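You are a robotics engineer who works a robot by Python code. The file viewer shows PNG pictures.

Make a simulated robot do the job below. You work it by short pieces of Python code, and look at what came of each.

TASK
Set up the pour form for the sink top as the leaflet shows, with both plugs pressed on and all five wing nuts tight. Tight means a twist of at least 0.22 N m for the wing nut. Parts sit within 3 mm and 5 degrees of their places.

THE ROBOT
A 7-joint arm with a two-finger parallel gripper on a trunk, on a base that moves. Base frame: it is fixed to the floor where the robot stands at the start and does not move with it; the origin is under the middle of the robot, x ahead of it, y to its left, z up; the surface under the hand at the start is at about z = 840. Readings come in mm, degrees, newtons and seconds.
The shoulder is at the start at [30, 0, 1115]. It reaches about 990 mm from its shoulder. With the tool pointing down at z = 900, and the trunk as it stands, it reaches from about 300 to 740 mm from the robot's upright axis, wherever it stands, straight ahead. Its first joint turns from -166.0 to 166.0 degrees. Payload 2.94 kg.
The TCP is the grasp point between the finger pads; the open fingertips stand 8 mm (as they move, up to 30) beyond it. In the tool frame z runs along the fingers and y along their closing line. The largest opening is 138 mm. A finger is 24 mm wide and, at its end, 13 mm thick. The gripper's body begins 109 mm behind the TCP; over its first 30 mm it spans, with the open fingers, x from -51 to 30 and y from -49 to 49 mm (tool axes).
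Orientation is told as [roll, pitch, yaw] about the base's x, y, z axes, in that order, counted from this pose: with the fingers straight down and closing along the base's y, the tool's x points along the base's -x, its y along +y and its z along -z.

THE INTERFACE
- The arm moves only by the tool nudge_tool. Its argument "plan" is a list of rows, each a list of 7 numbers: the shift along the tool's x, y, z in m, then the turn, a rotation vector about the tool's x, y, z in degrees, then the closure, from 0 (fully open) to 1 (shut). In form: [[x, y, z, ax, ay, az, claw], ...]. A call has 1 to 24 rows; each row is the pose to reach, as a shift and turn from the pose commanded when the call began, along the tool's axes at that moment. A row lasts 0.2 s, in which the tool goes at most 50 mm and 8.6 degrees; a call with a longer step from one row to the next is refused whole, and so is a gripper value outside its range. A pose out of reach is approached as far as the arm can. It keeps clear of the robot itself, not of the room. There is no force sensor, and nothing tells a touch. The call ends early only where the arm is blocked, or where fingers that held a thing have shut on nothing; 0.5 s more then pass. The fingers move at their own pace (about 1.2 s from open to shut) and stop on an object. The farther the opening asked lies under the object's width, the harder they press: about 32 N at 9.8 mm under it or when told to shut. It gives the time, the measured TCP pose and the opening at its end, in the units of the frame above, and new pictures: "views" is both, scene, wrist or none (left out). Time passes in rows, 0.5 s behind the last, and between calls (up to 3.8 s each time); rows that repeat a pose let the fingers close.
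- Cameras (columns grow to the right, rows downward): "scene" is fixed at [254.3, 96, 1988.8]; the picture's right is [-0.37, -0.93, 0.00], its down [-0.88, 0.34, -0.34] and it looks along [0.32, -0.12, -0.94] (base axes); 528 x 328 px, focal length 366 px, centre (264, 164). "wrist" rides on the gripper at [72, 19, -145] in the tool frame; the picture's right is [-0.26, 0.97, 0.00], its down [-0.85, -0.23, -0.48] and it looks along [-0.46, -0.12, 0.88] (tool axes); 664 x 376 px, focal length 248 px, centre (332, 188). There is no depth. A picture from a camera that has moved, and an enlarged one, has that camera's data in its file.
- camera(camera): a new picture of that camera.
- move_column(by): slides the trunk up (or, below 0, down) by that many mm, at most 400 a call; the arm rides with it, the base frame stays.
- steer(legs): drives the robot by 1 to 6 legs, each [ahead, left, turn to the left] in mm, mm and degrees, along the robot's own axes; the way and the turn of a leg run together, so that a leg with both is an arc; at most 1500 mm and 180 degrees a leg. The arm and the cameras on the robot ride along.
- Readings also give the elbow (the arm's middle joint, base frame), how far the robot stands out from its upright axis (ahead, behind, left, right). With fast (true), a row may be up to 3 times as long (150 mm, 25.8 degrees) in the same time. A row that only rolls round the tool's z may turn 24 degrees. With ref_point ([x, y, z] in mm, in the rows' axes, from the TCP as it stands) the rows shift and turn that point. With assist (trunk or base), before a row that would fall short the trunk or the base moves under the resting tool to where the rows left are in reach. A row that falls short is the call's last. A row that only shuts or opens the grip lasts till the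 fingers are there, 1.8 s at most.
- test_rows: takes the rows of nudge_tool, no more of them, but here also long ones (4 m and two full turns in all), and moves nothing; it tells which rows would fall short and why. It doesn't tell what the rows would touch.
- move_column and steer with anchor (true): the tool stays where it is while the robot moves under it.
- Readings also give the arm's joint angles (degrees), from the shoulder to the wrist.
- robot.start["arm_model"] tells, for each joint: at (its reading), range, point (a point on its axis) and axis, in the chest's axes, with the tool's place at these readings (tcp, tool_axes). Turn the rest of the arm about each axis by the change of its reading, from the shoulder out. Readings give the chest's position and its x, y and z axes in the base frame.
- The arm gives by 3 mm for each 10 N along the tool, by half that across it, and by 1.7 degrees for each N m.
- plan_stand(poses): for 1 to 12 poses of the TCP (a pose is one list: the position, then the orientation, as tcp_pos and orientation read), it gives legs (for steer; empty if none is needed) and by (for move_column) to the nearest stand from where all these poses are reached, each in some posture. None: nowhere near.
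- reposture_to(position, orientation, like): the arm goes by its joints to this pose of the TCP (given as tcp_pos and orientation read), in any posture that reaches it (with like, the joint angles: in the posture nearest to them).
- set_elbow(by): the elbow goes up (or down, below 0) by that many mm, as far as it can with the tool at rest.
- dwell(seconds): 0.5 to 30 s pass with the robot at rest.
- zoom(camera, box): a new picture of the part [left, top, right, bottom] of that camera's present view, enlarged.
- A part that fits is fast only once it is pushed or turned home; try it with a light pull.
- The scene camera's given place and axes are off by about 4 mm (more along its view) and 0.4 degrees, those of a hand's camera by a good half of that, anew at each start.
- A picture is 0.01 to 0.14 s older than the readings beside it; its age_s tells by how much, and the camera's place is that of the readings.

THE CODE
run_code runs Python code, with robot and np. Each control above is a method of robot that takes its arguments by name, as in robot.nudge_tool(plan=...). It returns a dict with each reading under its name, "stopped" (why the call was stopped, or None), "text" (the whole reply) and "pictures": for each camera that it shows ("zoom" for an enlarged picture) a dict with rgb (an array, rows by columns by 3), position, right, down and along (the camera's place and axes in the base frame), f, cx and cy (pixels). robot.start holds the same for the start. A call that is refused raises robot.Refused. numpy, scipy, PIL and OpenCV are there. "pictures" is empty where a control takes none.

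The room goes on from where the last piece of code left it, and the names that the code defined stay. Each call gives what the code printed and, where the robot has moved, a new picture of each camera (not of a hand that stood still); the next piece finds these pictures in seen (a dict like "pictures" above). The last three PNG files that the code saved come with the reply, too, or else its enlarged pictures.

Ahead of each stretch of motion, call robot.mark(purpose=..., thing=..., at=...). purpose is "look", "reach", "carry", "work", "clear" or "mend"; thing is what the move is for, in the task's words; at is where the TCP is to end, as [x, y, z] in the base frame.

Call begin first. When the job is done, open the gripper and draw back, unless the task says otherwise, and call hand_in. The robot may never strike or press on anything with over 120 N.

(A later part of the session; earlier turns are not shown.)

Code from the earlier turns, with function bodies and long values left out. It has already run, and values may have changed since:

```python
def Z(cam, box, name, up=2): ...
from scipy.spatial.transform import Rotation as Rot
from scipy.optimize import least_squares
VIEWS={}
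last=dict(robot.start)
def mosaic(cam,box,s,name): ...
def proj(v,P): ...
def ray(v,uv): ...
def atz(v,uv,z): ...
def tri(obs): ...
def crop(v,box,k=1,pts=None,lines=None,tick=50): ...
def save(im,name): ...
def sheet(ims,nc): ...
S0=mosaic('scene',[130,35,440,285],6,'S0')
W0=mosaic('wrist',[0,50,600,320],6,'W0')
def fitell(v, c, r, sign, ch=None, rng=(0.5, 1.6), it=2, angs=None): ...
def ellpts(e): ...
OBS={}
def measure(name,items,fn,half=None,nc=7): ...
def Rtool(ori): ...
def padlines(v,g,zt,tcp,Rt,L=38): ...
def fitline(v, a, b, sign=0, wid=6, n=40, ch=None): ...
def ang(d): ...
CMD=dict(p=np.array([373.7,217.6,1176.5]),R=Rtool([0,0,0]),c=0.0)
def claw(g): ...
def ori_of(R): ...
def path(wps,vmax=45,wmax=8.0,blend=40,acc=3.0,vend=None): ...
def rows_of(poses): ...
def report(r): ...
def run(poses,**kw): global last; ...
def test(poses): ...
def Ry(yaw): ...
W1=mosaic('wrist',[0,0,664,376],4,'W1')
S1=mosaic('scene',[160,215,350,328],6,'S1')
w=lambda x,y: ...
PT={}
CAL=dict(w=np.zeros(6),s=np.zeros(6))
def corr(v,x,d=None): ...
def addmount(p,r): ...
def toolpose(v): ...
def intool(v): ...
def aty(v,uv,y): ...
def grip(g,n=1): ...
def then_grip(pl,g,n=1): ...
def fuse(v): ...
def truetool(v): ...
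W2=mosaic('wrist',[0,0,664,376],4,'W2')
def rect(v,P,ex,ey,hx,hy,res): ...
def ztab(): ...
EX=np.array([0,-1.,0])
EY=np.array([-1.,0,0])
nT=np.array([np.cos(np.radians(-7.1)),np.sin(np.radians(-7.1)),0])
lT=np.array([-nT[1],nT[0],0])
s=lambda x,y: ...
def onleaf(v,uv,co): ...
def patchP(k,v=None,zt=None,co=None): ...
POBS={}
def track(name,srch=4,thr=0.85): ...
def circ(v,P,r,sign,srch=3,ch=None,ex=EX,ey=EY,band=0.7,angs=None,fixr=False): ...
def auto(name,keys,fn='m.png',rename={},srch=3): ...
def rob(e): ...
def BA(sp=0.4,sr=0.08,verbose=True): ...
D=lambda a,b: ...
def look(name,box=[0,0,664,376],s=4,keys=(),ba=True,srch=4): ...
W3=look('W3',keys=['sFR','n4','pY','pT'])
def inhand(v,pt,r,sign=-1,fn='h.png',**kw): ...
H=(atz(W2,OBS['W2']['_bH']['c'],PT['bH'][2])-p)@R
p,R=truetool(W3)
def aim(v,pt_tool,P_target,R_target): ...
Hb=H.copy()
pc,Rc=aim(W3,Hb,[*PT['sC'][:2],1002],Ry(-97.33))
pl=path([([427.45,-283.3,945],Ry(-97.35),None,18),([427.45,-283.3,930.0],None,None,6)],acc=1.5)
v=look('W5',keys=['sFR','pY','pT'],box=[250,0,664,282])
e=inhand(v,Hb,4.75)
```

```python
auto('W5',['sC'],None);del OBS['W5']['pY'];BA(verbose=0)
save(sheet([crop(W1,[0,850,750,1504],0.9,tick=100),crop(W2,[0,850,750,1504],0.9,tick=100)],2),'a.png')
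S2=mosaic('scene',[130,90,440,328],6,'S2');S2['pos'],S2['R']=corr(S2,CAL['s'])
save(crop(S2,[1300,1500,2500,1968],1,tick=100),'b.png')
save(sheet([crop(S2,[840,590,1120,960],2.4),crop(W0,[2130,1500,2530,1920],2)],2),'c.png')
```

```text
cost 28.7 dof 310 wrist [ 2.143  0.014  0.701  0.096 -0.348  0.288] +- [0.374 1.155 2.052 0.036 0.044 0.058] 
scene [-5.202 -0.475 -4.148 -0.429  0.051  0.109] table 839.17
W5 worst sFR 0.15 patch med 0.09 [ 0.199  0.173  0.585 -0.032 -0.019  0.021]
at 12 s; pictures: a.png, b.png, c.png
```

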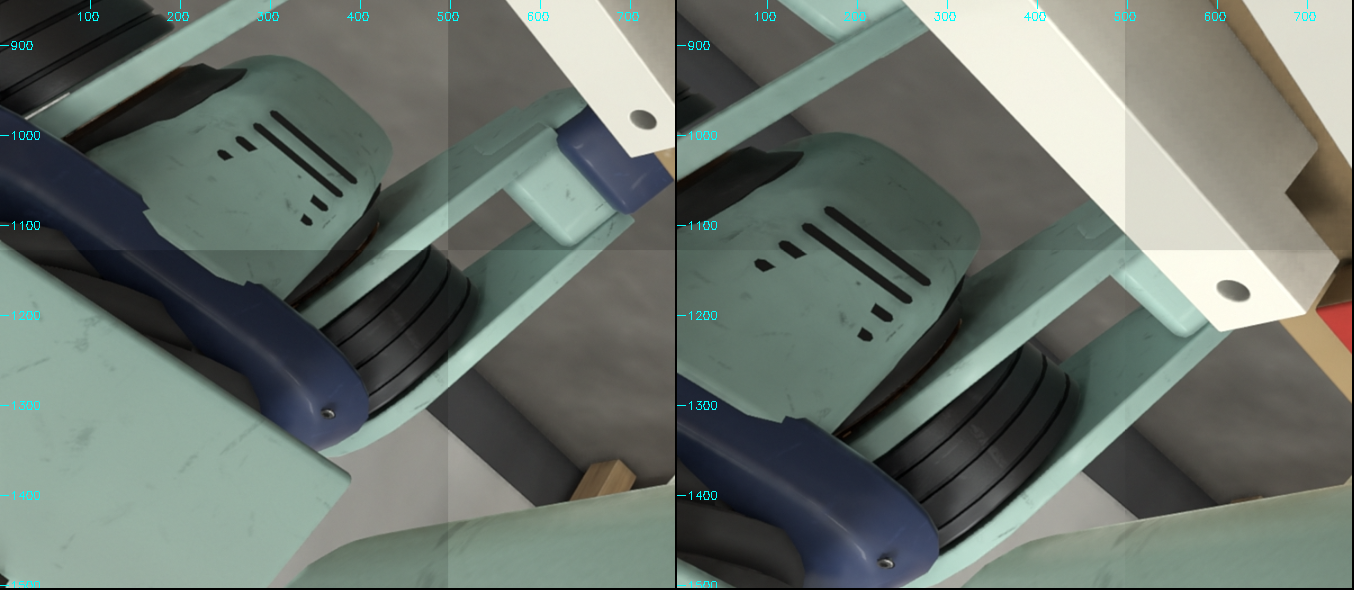

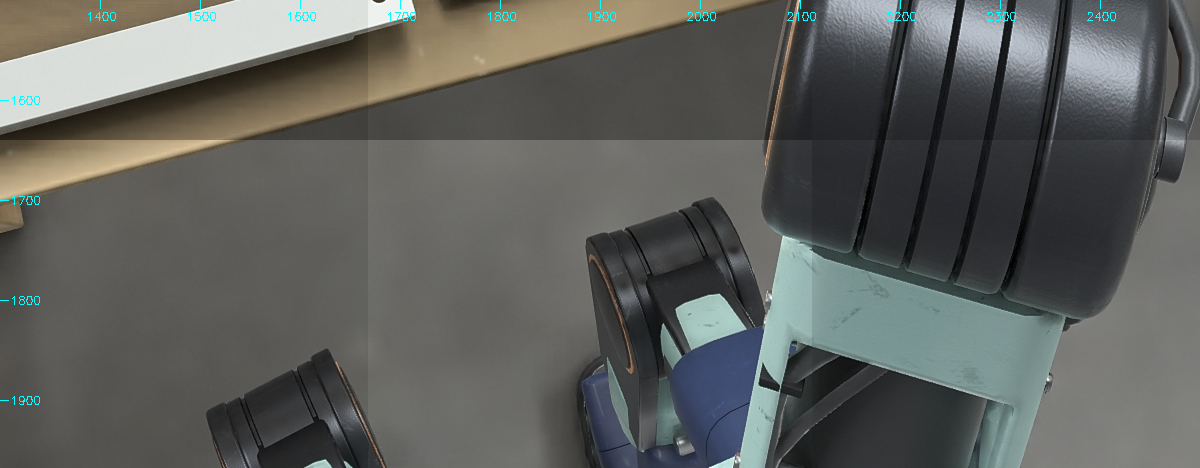

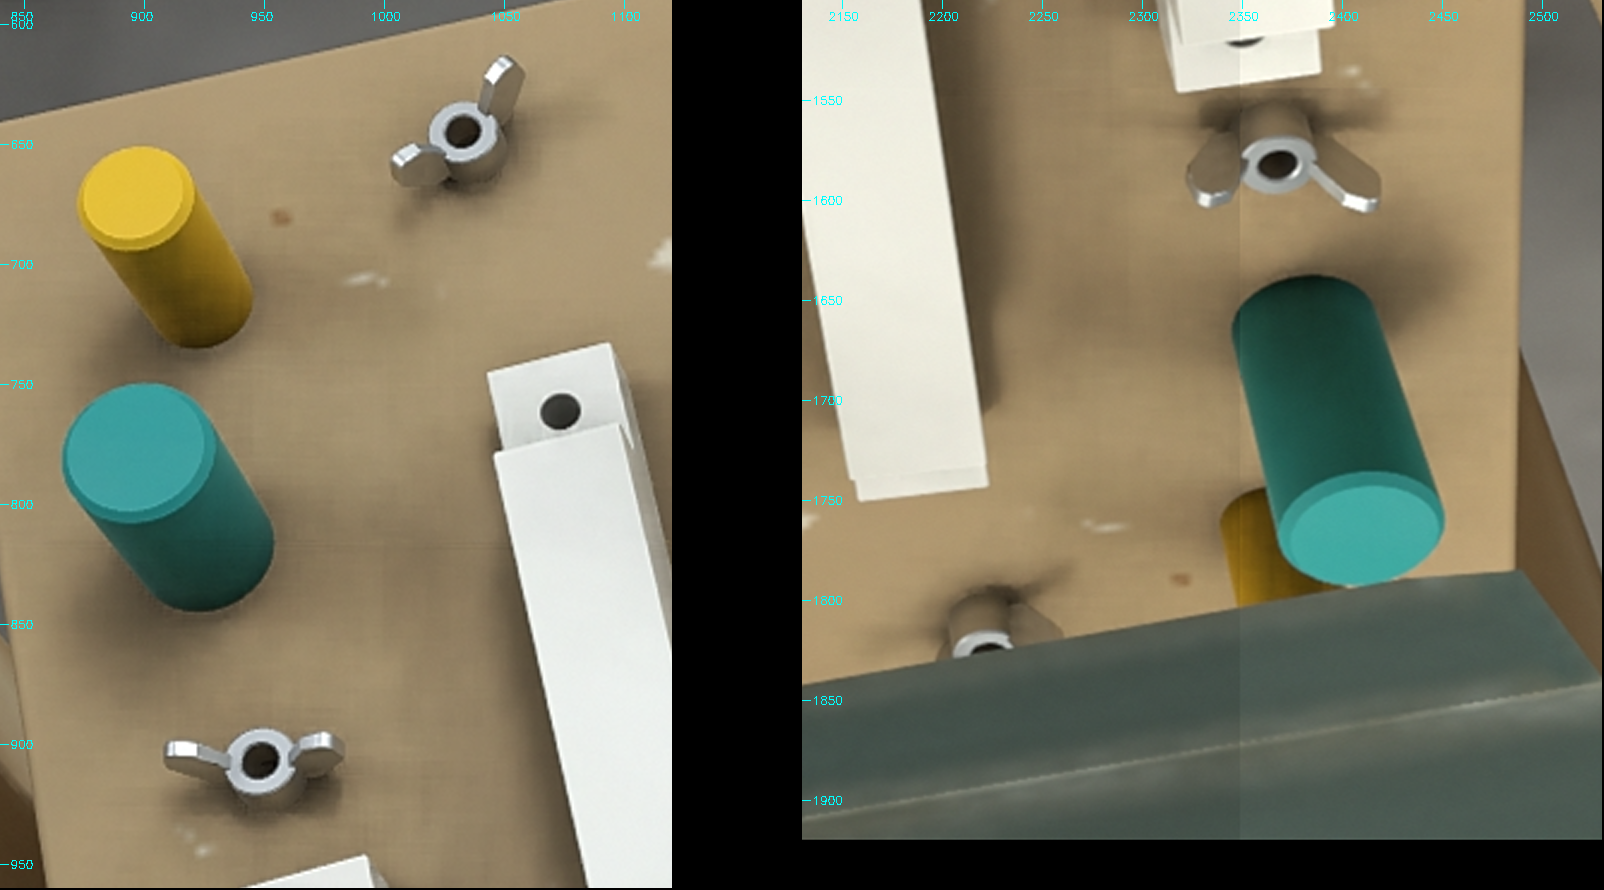

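```python
a=lambda x,y:(x/.9,850+y/.9);b=lambda x,y:((x-677)/.9,850+y/.9)
for nm,u1,u2 in [('hip screw',a(328,413),b(886,564)),('vent',a(223,154),b(764,265)),('vent2',a(306,220),b(866,334)),('notch',a(248,283),b(787,418)),('thigh',a(570,246),b(1186,335))]:
    print(nm,*tri([(W1,u1),(W2,u2)]))
for x in (60,80,100,120):
    for u in (a(351,478),a(0,240),a(270,587)):
        d=ray(W1,u);print(x,(W1['pos']+d*(x-W1['pos'][0])/d[0]).round(0),end=' ')
    print()
zt=CAL['zt']
E1=atz(S2,(1500,1657),zt);E2=atz(S0,s(1300,795),zt);E3=atz(S1,(988,1783),zt);print('edge',E1,E2,E3,ang(E1-E2),E1@nT,E2@nT,E3@nT,E3@lT)
print('trestle',atz(S1,(1322,1727),0),atz(S1,(1320,1700),0),tri([(S1,(1322,1727)),(W0,(1150/.55,300+47/.55))]),tri([(S1,(1262,1743)),(W0,(1190/.55,300+42/.55))]))
c=lambda x,y:(840+x/2.4,590+y/2.4)
PT['T']=tri([(S2,c(136,447)),(W0,(2130+(1363-802)/2,1500+534/2))])[0];print(PT['T'])
PT['Y']=atz(S2,c(134,192),PT['T'][2]);print(PT['Y'])
eY=circ(S2,PT['Y'],11,1,ch=(.3,.7,0),band=1);eT=circ(S2,PT['T'],15.5,1,ch=(0,.5,.5),band=1);eT2=circ(W0,PT['T'],15.5,1,band=1)
print(eY['P'],eY['r'],eT['P'],eT['r'],eT2['r'],tri([(S2,eT['c']),(W0,eT2['c'])]))
save(sheet([eY['im'],eT['im'],eT2['im']],3),'a.png')
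for u in (s(252,158),s(849,30),s(348,498),s(849,383)): print('leaflet corner',onleaf(S0,u,CAL['l']))
print('leaflet back foot',atz(W0,(1104/.55,300+833/.55),zt))
AM=robot.start['arm_model']
def FK(q):
    T=np.eye(4);pts=[]
    for i in range(7):
        R=Rot.from_rotvec(np.array(AM['axis'][i])*np.radians(q[i]-AM['at'][i])).as_matrix();p=np.array(AM['point'][i]);M=np.eye(4);M[:3,:3]=R;M[:3,3]=p-R@p
        pts.append(T[:3,:3]@p+T[:3,3]);T=T@M
    return T[:3,:3]@np.array(AM['tcp'])+T[:3,3],T[:3,:3]@np.array(AM['tool_axes']).T,np.array(pts)
for q4 in (2,10,20,25,30,40,60,140,147): 
    pts=FK([0,30,0,q4,0,60,0])[2];print(q4,np.linalg.norm(pts[5]-pts[1]).round(1))
print(FK(last['joint angles'])[0]+last['chest position'],last['tcp_pos'])
```

```text
hip screw [   2.087 -110.388  831.607] [0.197 0.197]
vent [  8.007  28.559 770.154] [0.434 0.434]
vent2 [  2.493 -26.551 767.036] [0.157 0.157]
notch [  8.301 -29.388 809.474] [0.091 0.091]
thigh [  -4.034 -164.14   672.325] [0.037 0.037]
60 [  60. -118.  875.] 60 [ 60.  62. 873.] 60 [  60. -121.  921.] 
80 [  80. -109.  884.] 80 [ 80.  64. 882.] 80 [  80. -112.  928.] 
100 [ 100. -100.  893.] 100 [100.  67. 891.] 100 [ 100. -103.  936.] 
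120 [120. -91. 902.] 120 [120.  69. 900.] 120 [120. -94. 943.] 
edge [315.361 122.556 839.171] [ 242.024 -489.251  839.171] [352.571 378.505 839.171] 83.16459602461816 297.7947411477713 300.6403230562007 303.08355531750004 419.18093137716033
trestle [361.448 300.694   0.   ] [382.909 295.005   0.   ] (array([361.493, 300.518,   1.577]), array([0.13, 0.13])) (array([ 376.904,  369.883, -136.418]), array([1.12, 1.12]))
[866.009 264.698 893.491]
[929.152 247.587 893.491]
[929.025 248.031 893.491] 11.828643557951931 [865.536 264.988 893.491] 15.534820529130297 15.675099667914576 (array([864.449, 264.71 , 895.457]), array([0.015, 0.015]))
leaflet corner [ 875.839   79.644 1105.568]
leaflet corner [ 822.355 -336.122 1105.521]
leaflet corner [727.738  98.322 847.224]
leaflet corner [ 673.225 -316.644  845.235]
leaflet back foot [919.756  73.422 839.171]
2 711.1
10 713.3
20 711.1
25 708.0
30 703.5
40 690.6
60 649.1
140 307.2
147 267.4
[ 428.281 -282.953  932.813] [427.1, -282.5, 931.3]
at 12 s; pictures: a.png
```

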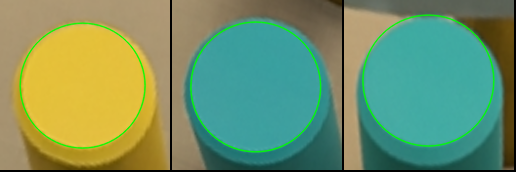

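```python
def chestT(r): return np.array(r['chest position']),Rot.from_matrix(np.array(r['chest axes']).T).as_matrix()
def steer(legs,**kw):
    global last
    p0,R0=chestT(last);r=robot.steer(legs=legs,**kw);p1,R1=chestT(r);last=r
    if not kw.get('anchor'): CMD.update(p=p1+R1@R0.T@(CMD['p']-p0),R=R1@R0.T@CMD['R'])
    report(r);print(r['robot x, y, heading'],r['chest position'],r['chest axes'],r['stands out']);return r
robot.mark(purpose='clear',thing='basin block',at=[427.4,-283.3,1000])
r=run(grip(52)+[(p,R,claw(52)) for p,R,c in path([([427.45,-283.3,1000],None,None,35)],acc=1.5)])
robot.mark(purpose='reach',thing='teal plug',at=[864.4,264.7,893])
r=steer([[180,44,0]])
```

```text
t 14.3 tcp [427.3, -282.9, 999.0] [0.1, 0.0, -97.4] err [-0.15  0.4  -1.  ] [-0.013 -0.099 -0.05 ] grip 51.6 q [15.4, 25.3, -25.7, 99.5, 12.7, 58.0, 51.6]  
t 16.0 tcp [602.0, -239.0, 999.1] [0.1, 0.0, -97.4] err [ 0.862  0.5   -1.157] [-0.013 -0.105 -0.05 ] grip 51.6 q [15.4, 25.3, -25.7, 99.5, 12.7, 58.0, 51.6]  
[174.8, 40.9, 0.1] [174.7, 44.2, 1115.6] [[1.0, 0.0, -0.0002], [0.0, 1.0, 0.0], [0.0002, 0.0, 1.0]] [478.0, 283.0, 283.0, 335.0]
at 16 s; pictures: scene, wrist
```

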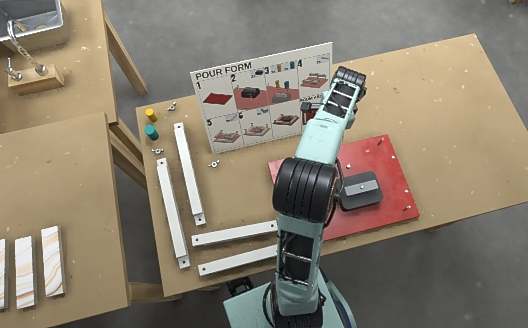

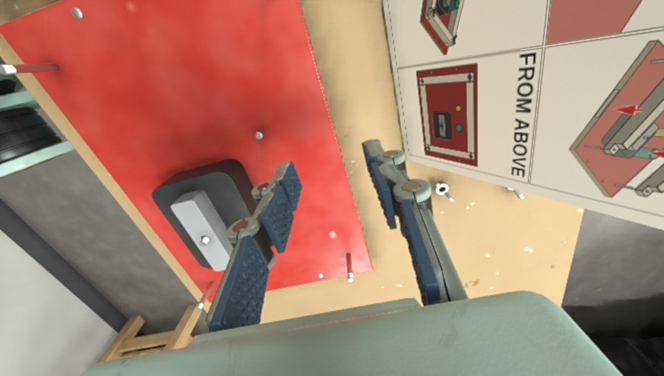

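```python
v=look('W6',keys=['sFR','pY','sC','sNL','sNR','n4'])
def scene(name,box):
    v=mosaic('scene',box,6,name);v['pos'],v['R']=corr(v,CAL['s']);return v
S3=scene('S3',[215,160,400,328])
nP=np.array([np.cos(np.radians(-7.33)),np.sin(np.radians(-7.33)),0]);lP=np.array([-nP[1],nP[0],0]);UP=np.array([0,0,1.])
def boxl(v,c,hx,hy,z,ex=None,ey=None):
    ex=nP if ex is None else ex;ey=lP if ey is None else ey
    c=np.array([c[0],c[1],z]);return proj(v,[c+a*hx*ex+b*hy*ey for a,b in [(1,1),(1,-1),(-1,-1),(-1,1),(1,1)]])
zb=PT['sC'][2]-10;print(zb,PT['bH'][2]+18,PT['sC'])
save(sheet([crop(v,[590,620,1100,1120],1.3,lines=[boxl(v,PT['sC'],14,50,zb)]),crop(S3,[2020,1000,2320,1280],2.3,lines=[boxl(S3,PT['sC'],14,50,zb)])],2),'a.png')
save(crop(S3,[1290,1550,2200,1968],1.2,tick=100),'b.png')
PT['T']=tri([(S2,eT['c']),(W0,eT2['c'])])[0];PT['Y']=atz(S2,eY['c'],PT['T'][2]);print(PT['T'],PT['Y'])
pl=path([([680,200,1000],Ry(-15),60),([845,262,950],Ry(0),60),([864.4,264.7,940],None,None),([864.4,264.7,893],None,None)])
test(pl)
def Rtilt(yaw,tilt): return Rtool([0,-tilt,yaw])
for tl in (8,10,12,14):
    pl=path([([680,200,1000],Ry(-15),60),([900,245,960],Rtilt(10,tl),60),([915,245,935],None,None),([925,247,893],None,None)]);test(pl)
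```

```text
W6 patches: table 10 leaflet 11
cost 30.7 dof 358 wrist [ 2.167  0.002  0.648  0.096 -0.329  0.269] +- [0.372 1.155 2.051 0.034 0.041 0.055] 
scene [-5.133 -0.284 -4.304 -0.414  0.041  0.096] table 839.16
W6 worst sFR 0.08 patch med 0.11 [-0.375 -0.097  0.071 -0.018  0.004  0.052]
tool [ 601.686 -238.621  998.408] [  0.13   -0.075 -97.314] minus cmd [ 0.548  0.879 -1.849] [-0.091 -0.125  0.036]
921.2629833638239 921.1080340499669 [ 427.52  -284.934  931.263]
[864.582 264.919 895.476] [927.983 247.996 895.476]
19 rows; every row is in reach
20 rows; every row is in reach
20 rows; every row is in reach
20 rows; every row is in reach
20 rows; every row is in reach
at 16 s; pictures: scene, wrist, m.png, a.png, b.png
```

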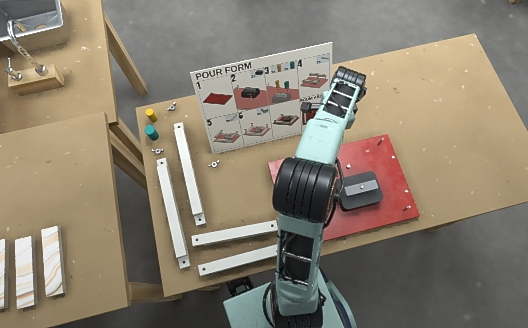

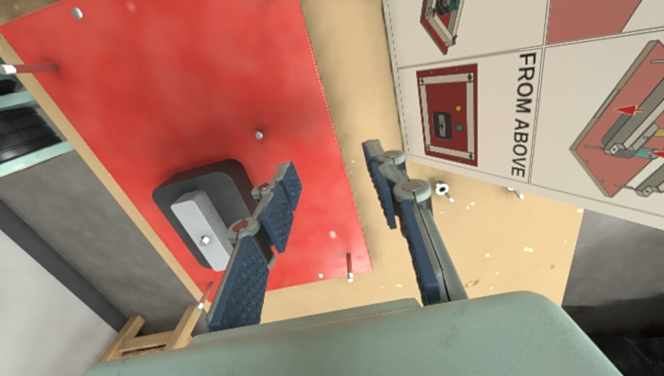

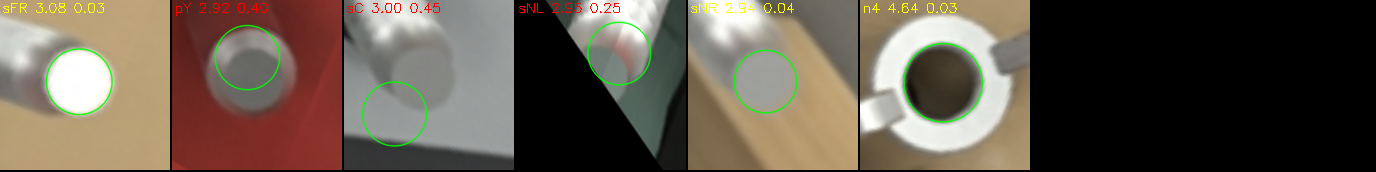

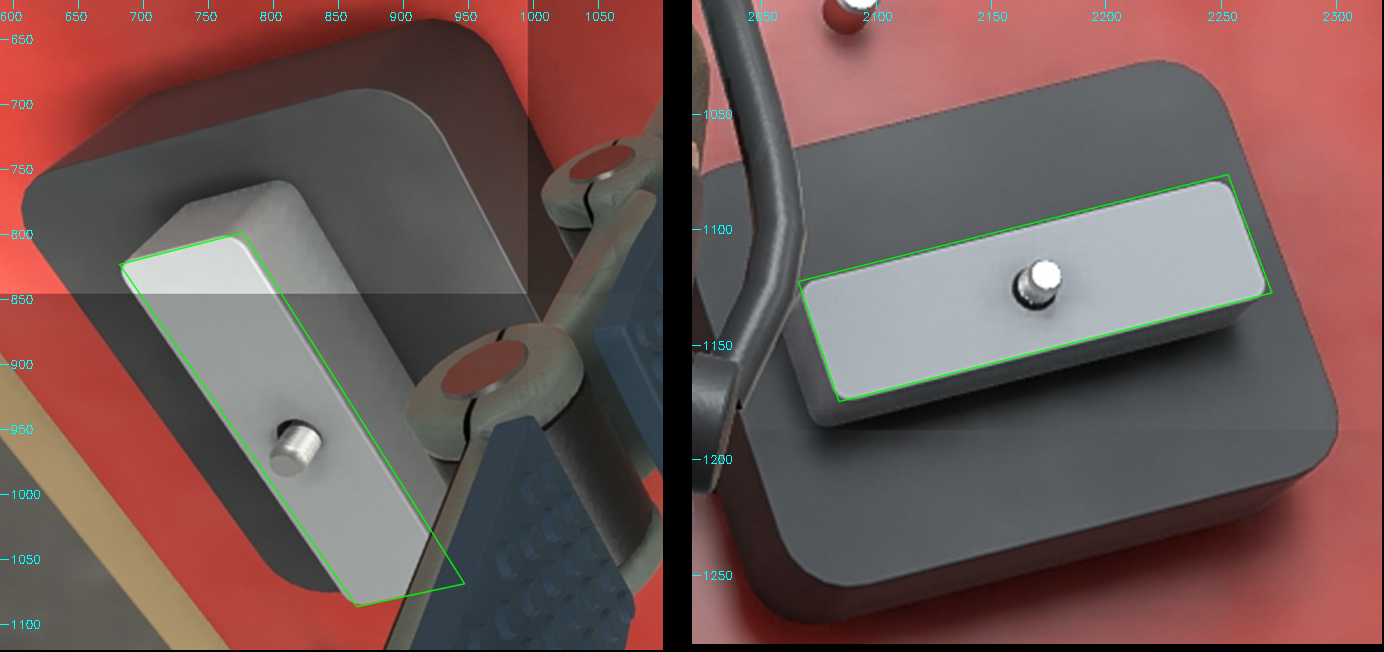

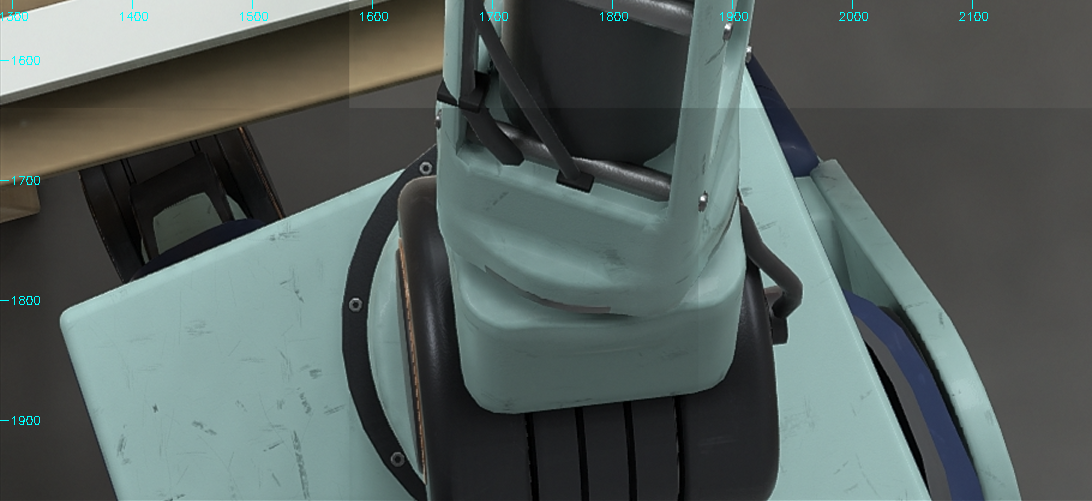

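```python
T_=PT['T']
robot.mark(purpose='reach',thing='teal plug',at=[T_[0],T_[1],890])
pl=path([([680,200,1000],Ry(-20),60),([T_[0]-3,T_[1]-1,945],Ry(0),62),([T_[0],T_[1],890],None,None,18)],acc=2.5)
print(len(pl));r=run(then_grip(pl,0));print(r['elbow'],r['chest position'],r['chest axes'])
v=look('W7',keys=['n2','n3','Af'])
```

```text
20
t 21.3 tcp [867.2, 266.2, 887.6] [-0.1, -0.2, 0.3] err [ 2.618  1.281 -2.4  ] [-0.099 -0.2    0.3  ] grip 33.8 q [-17.4, 68.8, 3.7, 35.6, -3.6, 75.3, 19.4]  
[535.9, 148.0, 1214.3] [175.2, 44.4, 1115.6] [[1.0, 0.0, 0.0], [0.0, 1.0, 0.0], [0.0, 0.0, 1.0]]
W7 patches: table 2 leaflet 0
cost 33.7 dof 366 wrist [ 1.95  -0.317  0.467  0.097 -0.312  0.226] +- [0.282 1.133 2.048 0.033 0.039 0.046] 
scene [-5.083 -0.073 -4.49  -0.416  0.018  0.049] table 839.16
W7 worst n2 0.13 patch med 0.37 [-0.029 -0.339 -0.075 -0.026  0.004 -0.033]
tool [866.848 266.17  887.333] [-0.051 -0.311  0.278] minus cmd [ 2.266  1.251 -2.667] [-0.05  -0.311  0.278]
at 21 s; pictures: scene, wrist, m.png
```

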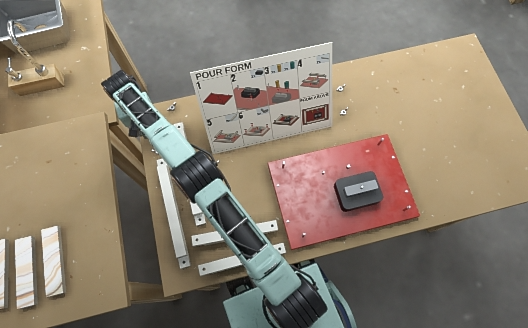

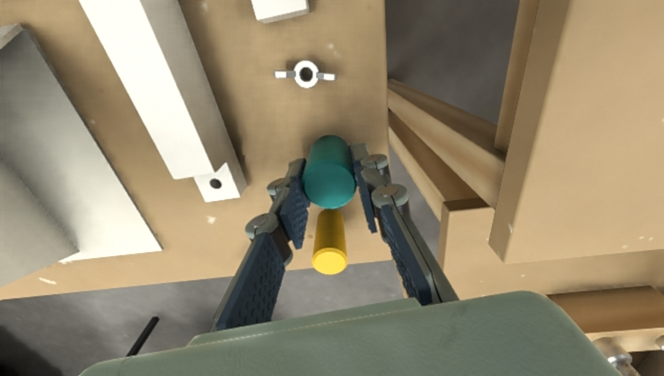

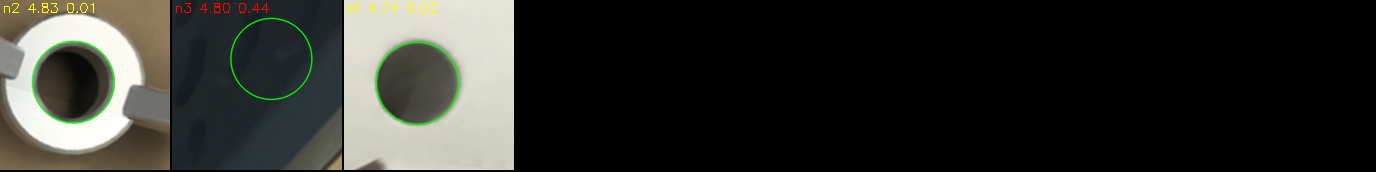

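```python
W7=VIEWS['W7'];v=W7
eY2=circ(v,PT['Y'],11.8,1,ch=(.3,.7,0),band=1);print(eY2['r'],tri([(S2,eY['c']),(v,eY2['c'])]));PT['Y']=tri([(S2,eY['c']),(v,eY2['c'])])[0]
p,R=truetool(v)
e1=circ(v,np.r_[PT['T'][:2]+[0,1],PT['Y'][2]],15.5,1,band=1);print(e1['P'],e1['r'],e1['rms'],(e1['P']-p)@R)
e2=circ(v,np.r_[e1['P'][:2],CAL['zt']],16,-1,ch=(1,0,0),band=1.5,angs=np.linspace(10,170,60));print(e2['P'],e2['r'],e2['rms'],(e2['P']-p)@R)
e3=circ(v,np.r_[PT['Y'][:2],CAL['zt']],13,-1,ch=(0,0,1),band=1.5,angs=np.linspace(10,170,60));print(e3['P'],e3['r'],e3['rms'])
def ring(v,c,r,ex=EX,ey=EY):
    a=np.linspace(0,2*np.pi,60);return proj(v,c+r*(np.cos(a)[:,None]*ex+np.sin(a)[:,None]*ey))
save(sheet([crop(v,[1130,500,1510,860],2,lines=[ring(v,e1['P'],e1['r']),ring(v,e2['P'],e2['r'])]),crop(v,[1130,780,1510,1140],2,lines=[ring(v,PT['Y'],eY2['r']),ring(v,e3['P'],e3['r'])])],2),'a.png')
Ttop=(e1['P']-p)@R;Tbot=(e2['P']-p)@R
```

```text
11.475383718341215 (array([927.915, 248.778, 894.781]), array([0.185, 0.185]))
[864.891 266.115 894.781] 15.744556768758773 0.2393344981496573 [ 1.918 -0.052 -7.459]
[864.085 266.239 839.165] 16.291598739033045 0.050455136018430324 [ 3.025  0.125 48.152]
[927.141 248.782 839.165] 12.346355579738987 0.03788553805327388
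at 21 s; pictures: a.png
```

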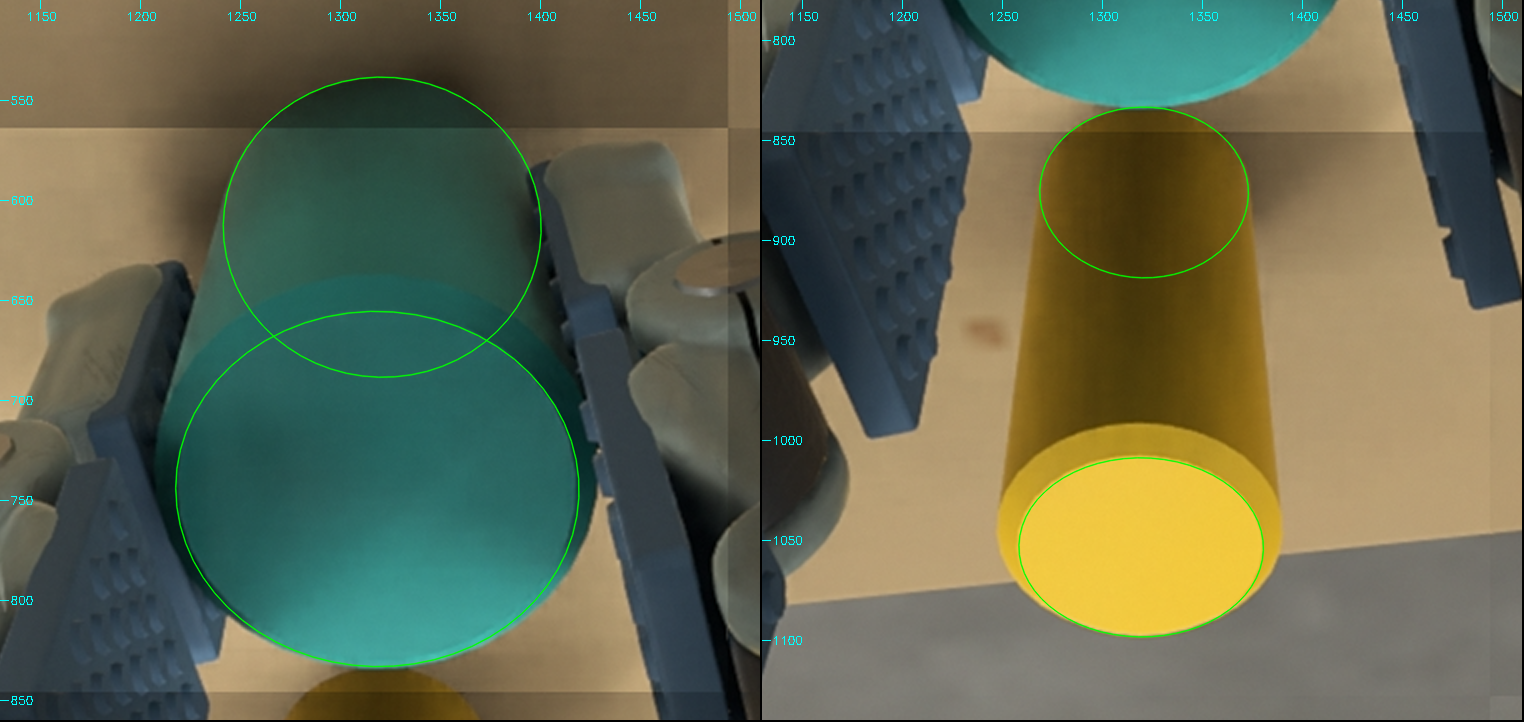

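```python
Tax=np.array([2.3,0.1,48.2]);Tref=(W7,Ttop,Tbot)
tg=np.r_[PT['pT'][:2],881]-Ry(-7)@Tax;print(PT['pT'],tg)
robot.mark(purpose='carry',thing='teal plug',at=[tg[0],tg[1],906])
pl=path([(CMD['p']+[-4,-1,45],None,None,25),([690,205,985],None,None),([tg[0],tg[1],980],Ry(-7),None),(tg,None,None,22)],acc=2.5)
test(pl);r=run(pl)
v=look('W8',keys=['sFR','pY','sC','sFL'])
e1=inhand(v,Ttop,15.5,1,fn=None,band=1);e2=inhand(v,Tbot,16.3,-1,fn=None,ch=(1,0,0),band=1.5,angs=np.linspace(190,350,60))
save(crop(v,[1130,450,1510,860],2,lines=[ring(v,e1['P'],e1['r']),ring(v,e2['P'],e2['r']),ring(v,PT['pT'],4.4)]),'a.png');print(PT['pT'])
```

```text
[ 514.871 -295.693  874.386] [ 517.141 -296.073  929.2  ]
23 rows; every row is in reach
t 26.4 tcp [519.1, -295.8, 926.9] [0.0, -0.1, -6.7] err [ 1.959  0.273 -2.3  ] [-0.012 -0.099  0.3  ] grip 33.8 q [37.3, 26.7, -12.2, 108.9, 7.9, 45.0, -47.1]  
W8 patches: table 13 leaflet 5
cost 35.8 dof 410 wrist [ 2.023 -0.394  0.428  0.084 -0.308  0.219] +- [0.21  1.122 2.044 0.03  0.034 0.04 ] 
scene [-5.273 -0.081 -4.571 -0.415  0.023  0.038] table 839.1
W8 worst pY 0.10 patch med 0.14 [-0.114  0.039  0.148 -0.028 -0.059 -0.   ]
tool [ 519.338 -294.437  926.957] [-0.032 -0.254 -6.729] minus cmd [ 2.197  1.636 -2.243] [-0.062 -0.248  0.271]
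in hand [ 2.27   0.083 -7.459] world [ 517.062 -294.081  934.405] r 15.53 rms 0.043
in hand [ 2.822  0.158 48.152] world [ 516.763 -294.001  878.792] r 16.45 rms 0.031
[ 515.012 -295.714  874.289]
at 26 s; pictures: scene, wrist, m.png, a.png
```

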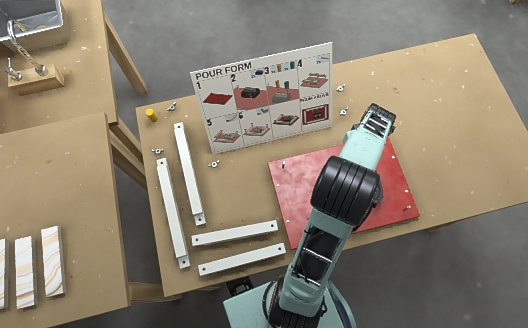

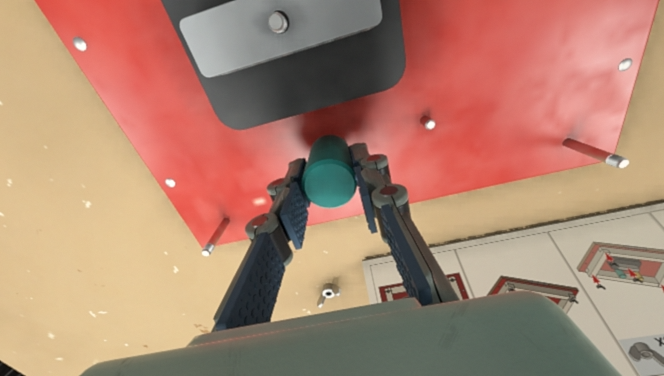

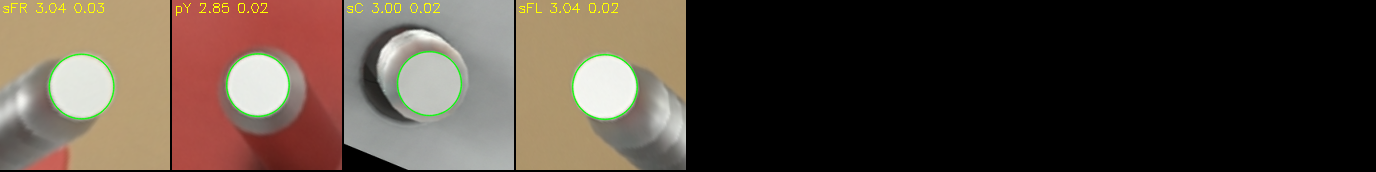

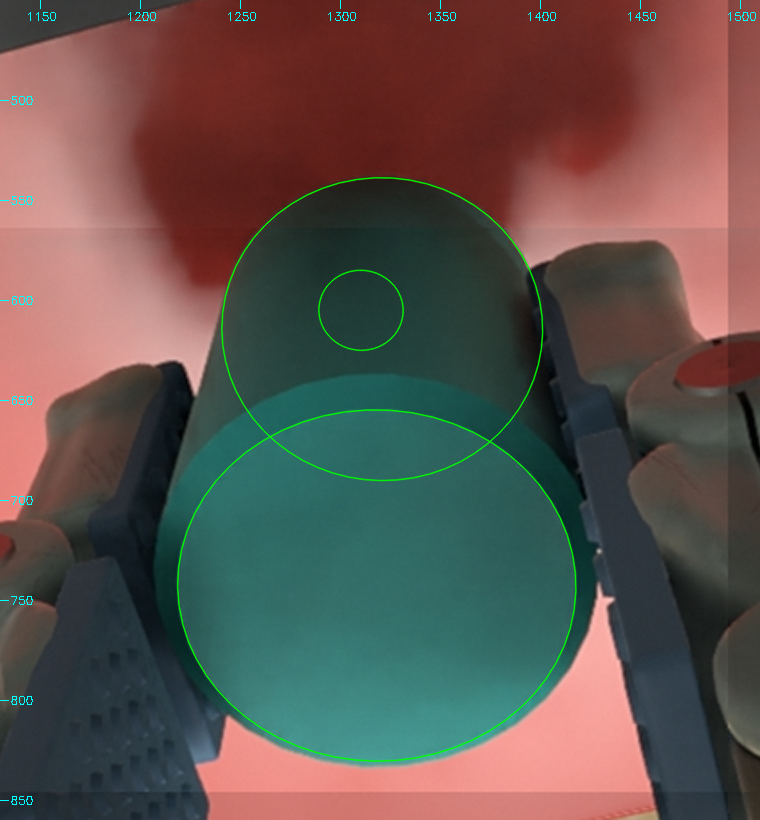

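```python
def resync(dp,dr,views=()):
    CMD['p']=CMD['p']+np.array(dp);CMD['R']=Rot.from_rotvec(dr,degrees=True).as_matrix()@CMD['R']
    for v in views: v['cmd']=(CMD['p'].copy(),CMD['R'].copy())
W8=VIEWS['W8'];resync([2.2,1.5,-2.4],[-0.055,-0.27,0.275],[W8])
Ttop=np.array([2.27,0.08,-7.46]);Tax=np.array([2.4,0.12,48.15])
tg=np.r_[PT['pT'][:2],877.5]-Ry(-7)@Tax;print(tg)
robot.mark(purpose='work',thing='teal plug',at=[tg[0],tg[1],905])
pl=path([(tg,Ry(-7),None,2.0),(tg+[0,0,-5],None,None,3),(np.r_[tg[:2],897],None,None,5)],acc=1)
r=run(pl)
v=look('W9',keys=['sFR','pY','sFL'],box=[166,0,664,282])
e1=inhand(v,Ttop,15.5,1,fn=None,band=1);e2=inhand(v,Tbot,16.3,-1,fn=None,ch=(1,0,0),band=1.5,angs=np.linspace(190,350,60))
save(crop(v,[1130,450,1510,860],2,lines=[ring(v,e1['P'],e1['r']),ring(v,e2['P'],e2['r'])]),'a.png');print(PT['pT'])
```

```text
[ 517.38  -296.125  925.65 ]
t 28.3 tcp [516.8, -295.9, 906.9] [0.0, -0.2, -7.2] err [-0.58   0.225  9.9  ] [-0.025 -0.198 -0.2  ] grip 33.8 q [38.0, 29.3, -11.8, 109.0, 8.6, 42.6, -47.5]  
W9 patches: table 2 leaflet 0
cost 37.9 dof 420 wrist [ 1.878 -0.367  0.384  0.092 -0.312  0.222] +- [0.189 1.119 2.042 0.029 0.032 0.037] 
scene [-5.245  0.052 -4.379 -0.413  0.022  0.045] table 839.26
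W9 worst sFL 0.13 patch med 0.30 [ 0.096 -0.448 -0.17  -0.016  0.06   0.018]
tool [ 517.712 -295.942  906.396] [-0.    -0.154 -7.222] minus cmd [0.333 0.183 9.396] [-0.019 -0.153 -0.222]
in hand [ 2.327 -0.069 -7.46 ] world [ 515.375 -295.715  913.85 ] r 15.54 rms 0.039
in hand [ 3.459  0.073 48.152] world [ 514.418 -295.451  858.234] r 15.95 rms 0.046
[ 514.876 -295.581  874.431]
at 28 s; pictures: scene, wrist, m.png, a.png
```

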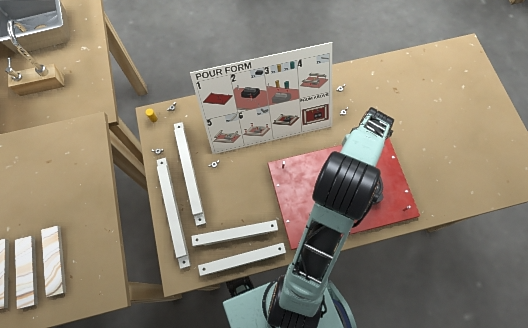

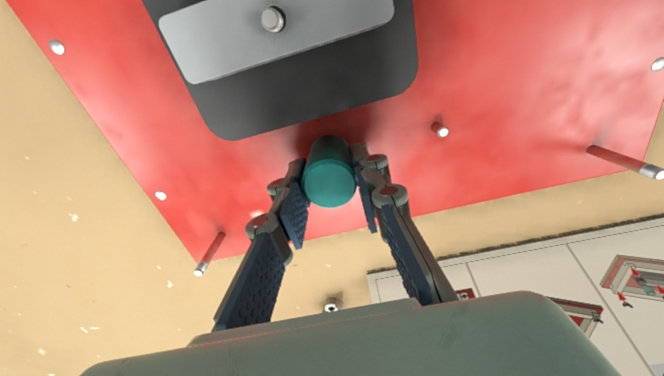

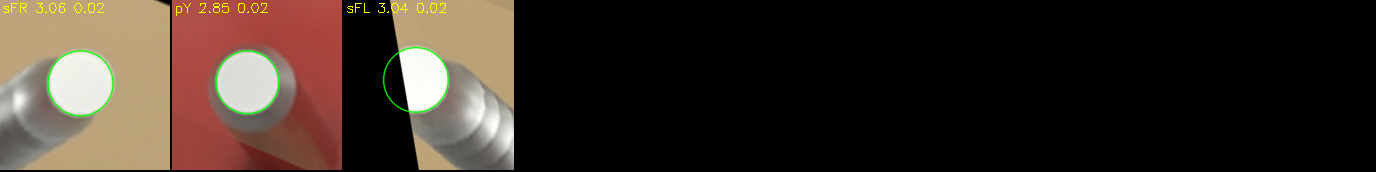

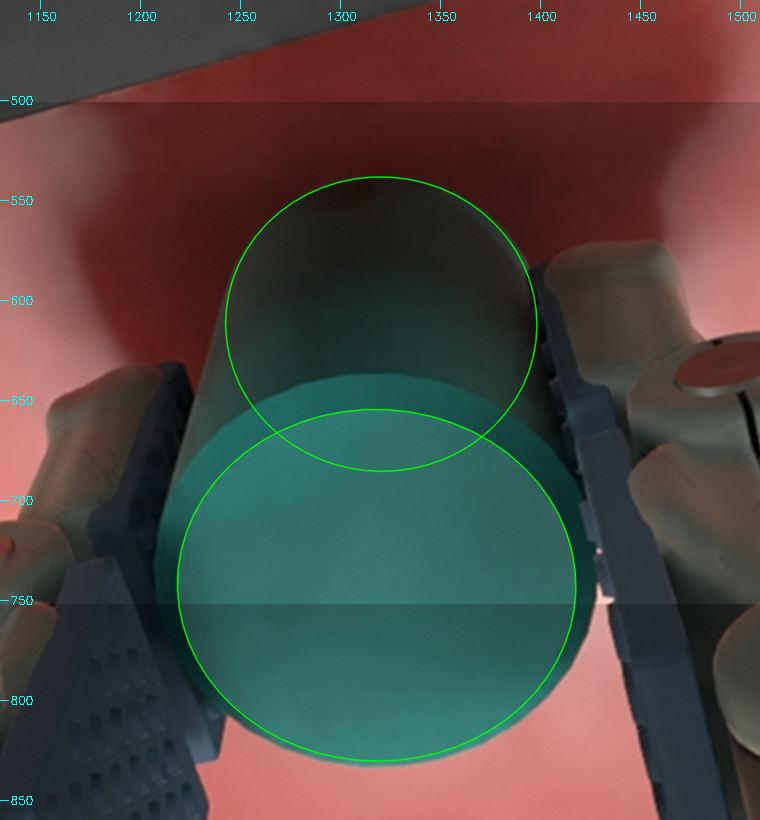

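```python
del OBS['W9']['sFL']
r=run(path([(np.r_[tg[:2],892.5],None,None,3)],acc=0))
v=look('W10',keys=['sFR','pY','sC'],box=[0,0,664,282])
e1=inhand(v,Ttop,15.5,1,fn=None,band=1);print(PT['pT'],truetool(VIEWS['W9'])[0])
```

```text
t 28.9 tcp [516.7, -295.9, 906.8] [0.0, -0.3, -7.2] err [-0.68   0.225 14.3  ] [-0.037 -0.298 -0.2  ] grip 33.8 q [38.1, 29.4, -11.8, 109.0, 8.7, 42.5, -47.6]  
W10 patches: table 6 leaflet 0
cost 38.2 dof 436 wrist [ 1.849 -0.342  0.409  0.094 -0.312  0.227] +- [0.175 1.118 2.042 0.027 0.03  0.036] 
scene [-5.224  0.075 -4.358 -0.413  0.023  0.05 ] table 839.24
W10 worst sC 0.15 patch med 0.06 [ 0.244 -0.072  0.113  0.029  0.007 -0.011]
tool [ 517.551 -295.951  906.366] [-0.013 -0.257 -7.206] minus cmd [ 0.171  0.175 13.866] [-0.045 -0.254 -0.206]
in hand [ 2.319 -0.093 -7.46 ] world [ 515.205 -295.746  913.815] r 15.53 rms 0.041
[ 514.826 -295.605  874.373] [ 517.625 -295.927  906.382]
at 29 s; pictures: scene, wrist, m.png
```

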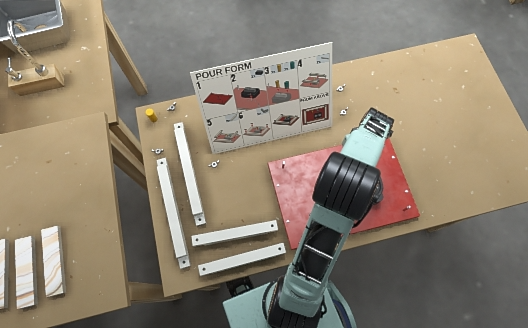

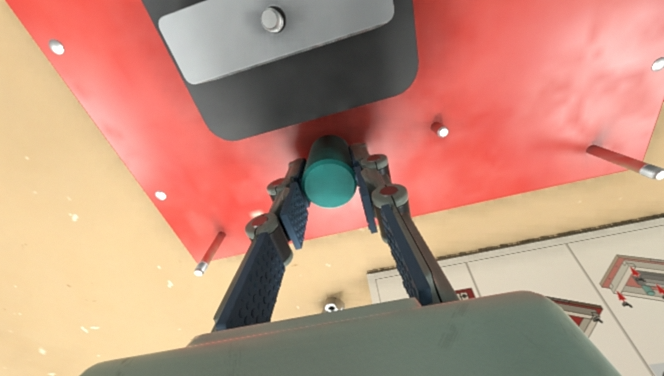

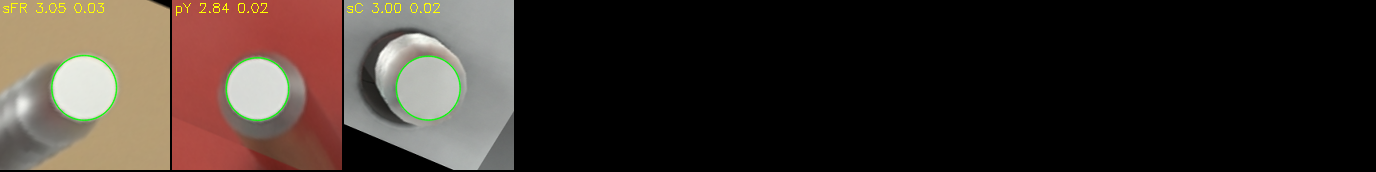

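```python
r=run(path([(np.r_[tg[:2],908.6],None,None,8.1)],acc=0))
v=look('W11',keys=['sFR','pY','sC'],box=[0,0,664,282])
e1=inhand(v,Ttop,15.5,1,fn=None,band=1);print(PT['pT'],truetool(VIEWS['W10'])[0])
```

```text
t 29.7 tcp [516.9, -296.0, 906.9] [0.1, 0.1, -7.3] err [-0.48   0.125 -1.7  ] [ 0.112  0.087 -0.3  ] grip 33.8 q [37.9, 29.0, -11.9, 109.2, 8.4, 42.8, -47.3]  
W11 patches: table 6 leaflet 0
cost 40.5 dof 454 wrist [ 1.748 -0.263  0.294  0.094 -0.316  0.233] +- [0.167 1.115 2.041 0.026 0.029 0.035] 
scene [-5.22   0.111 -4.346 -0.413  0.024  0.057] table 839.4
W11 worst sC 0.14 patch med 0.05 [ 0.275 -0.636  0.163 -0.022 -0.015  0.007]
tool [ 517.72  -295.858  906.449] [ 0.084  0.103 -7.238] minus cmd [ 0.34   0.268 -2.151] [ 0.096  0.091 -0.239]
in hand [ 2.291 -0.259 -7.46 ] world [ 515.427 -295.839  913.913] r 15.53 rms 0.041
[ 514.715 -295.549  874.493] [ 517.47  -295.776  906.356]
at 30 s; pictures: scene, wrist, m.png
```

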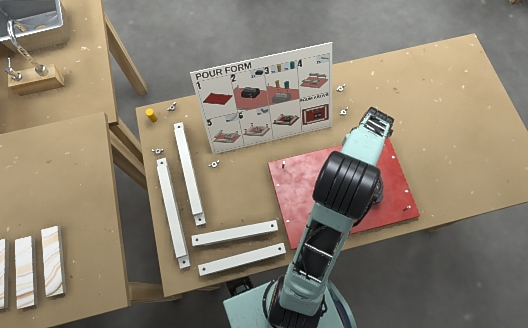

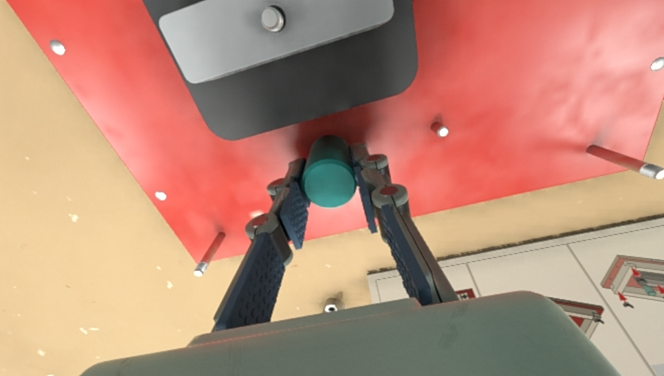

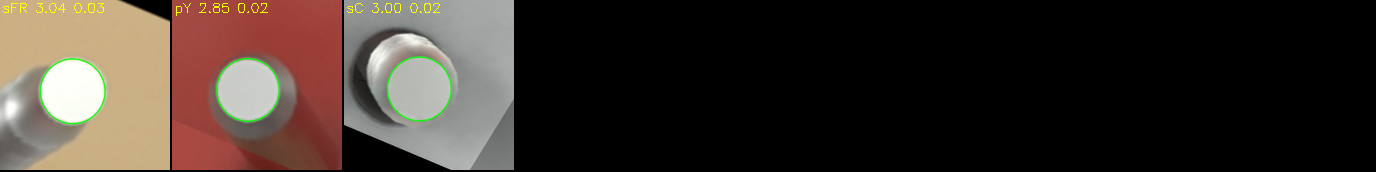

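```python
def forget(*ns):
    for n in ns: OBS.pop(n,None);POBS.pop(n,None);VIEWS.pop(n,None)
forget('W10','W11');BA(verbose=0)
def locate(name,box=[0,0,664,376],s=4,keys=(),srch=4):
    v=mosaic('wrist',box,s,name);fuse(v);v['cmd']=(CMD['p'].copy(),CMD['R'].copy())
    for it in range(2):
        track(name,srch=srch if it==0 else 2);OBS[name]={}
        if keys: auto(name,keys,srch=3 if it==0 else 1.5)
        P=np.array([PT[k] for k in OBS[name]]+[patchP(k) for k in POBS[name]]).reshape(-1,3);U=np.array([e['c'] for e in OBS[name].values()]+list(POBS[name].values())).reshape(-1,2)
        n1=len(OBS[name]);dep=(P-v['pos'])@v['R'][:,2];sg=np.where(np.arange(len(P))<n1,np.hypot(.2,.05*v['f']/dep),np.hypot(.3,.1*v['f']/dep))
        def res(d,soft):
            p,R=corr(v,CAL['w'],d);e=(proj(dict(v,pos=p,R=R),P)-U)/sg[:,None]
            return np.r_[rob(e.ravel()/soft)*soft,d[:3]/.4,d[3:]/.08]
        d=least_squares(res,np.zeros(6),args=(10,)).x;so=least_squares(res,d,args=(1,));v['d']=so.x;v['pos'],v['R']=corr(v,CAL['w'],so.x)
    e=np.linalg.norm(proj(v,P)-U,axis=1);print('used',list(OBS[name]),'res',e[:n1].round(2),'med',np.median(e).round(2) if len(e) else None,'d',so.x)
    del OBS[name],POBS[name]
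    p,R=truetool(v);print('tool',p,ori_of(R),'minus cmd',p-CMD['p'],Rot.from_matrix(R@CMD['R'].T).as_rotvec(degrees=True))
    return v
PT['Y']=tri([(S2,eY['c']),(W7,eY2['c'])])[0];print(PT['Y'])
RY=Rtilt(10,10);tg=np.r_[PT['Y'][:2],879]-10*RY[:,2];print(tg)
robot.mark(purpose='clear',thing='teal plug',at=list(CMD['p']+[0,0,50]))
r=run(grip(56))
robot.mark(purpose='reach',thing='yellow plug',at=list(tg))
pl=path([(CMD['p']+[0,0,55],None,None,30),([540,-200,985],None,None),([690,205,975],Rtilt(8,4),None),(tg-48*RY[:,2]+[-12,-2,0],RY,54),(tg,None,None,18)],acc=2.5)
test(pl);r=run(then_grip(pl,0))
```

```text
cost 37.6 dof 418 wrist [ 1.883 -0.38   0.382  0.091 -0.311  0.219] +- [0.189 1.119 2.042 0.029 0.032 0.037] 
scene [-5.23   0.013 -4.368 -0.414  0.021  0.044] table 839.26
W9 worst pY 0.10 patch med 0.22 [ 0.059 -0.443 -0.189 -0.019  0.05   0.026]
[927.763 248.84  894.881]
[926.052 248.538 888.848]
t 30.5 tcp [517.0, -297.1, 909.7] [0.1, 0.1, -7.3] err [-0.38  -0.975  1.1  ] [ 0.112  0.087 -0.3  ] grip 56.6 q [37.8, 28.8, -12.0, 108.9, 8.3, 43.3, -47.2]  
24 rows; every row is in reach
t 34.0 tcp [661.9, 122.1, 978.0] [0.3, -3.2, 4.6] err [ 2.073 -1.433  0.988] [ 0.215  0.016 -0.367] grip 56.6 q [-6.3, 19.6, 4.1, 109.1, -1.9, 48.1, 6.9]  
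t 37.6 tcp [927.7, 244.5, 888.8] [-0.1, -10.0, 9.9] err [ 1.648 -4.038 -0.048] [-0.097 -0.017 -0.117] grip 25.8 q [-14.7, 71.4, 4.8, 30.9, -6.0, 67.9, 7.7]
at 38 s; pictures: scene, wrist
```

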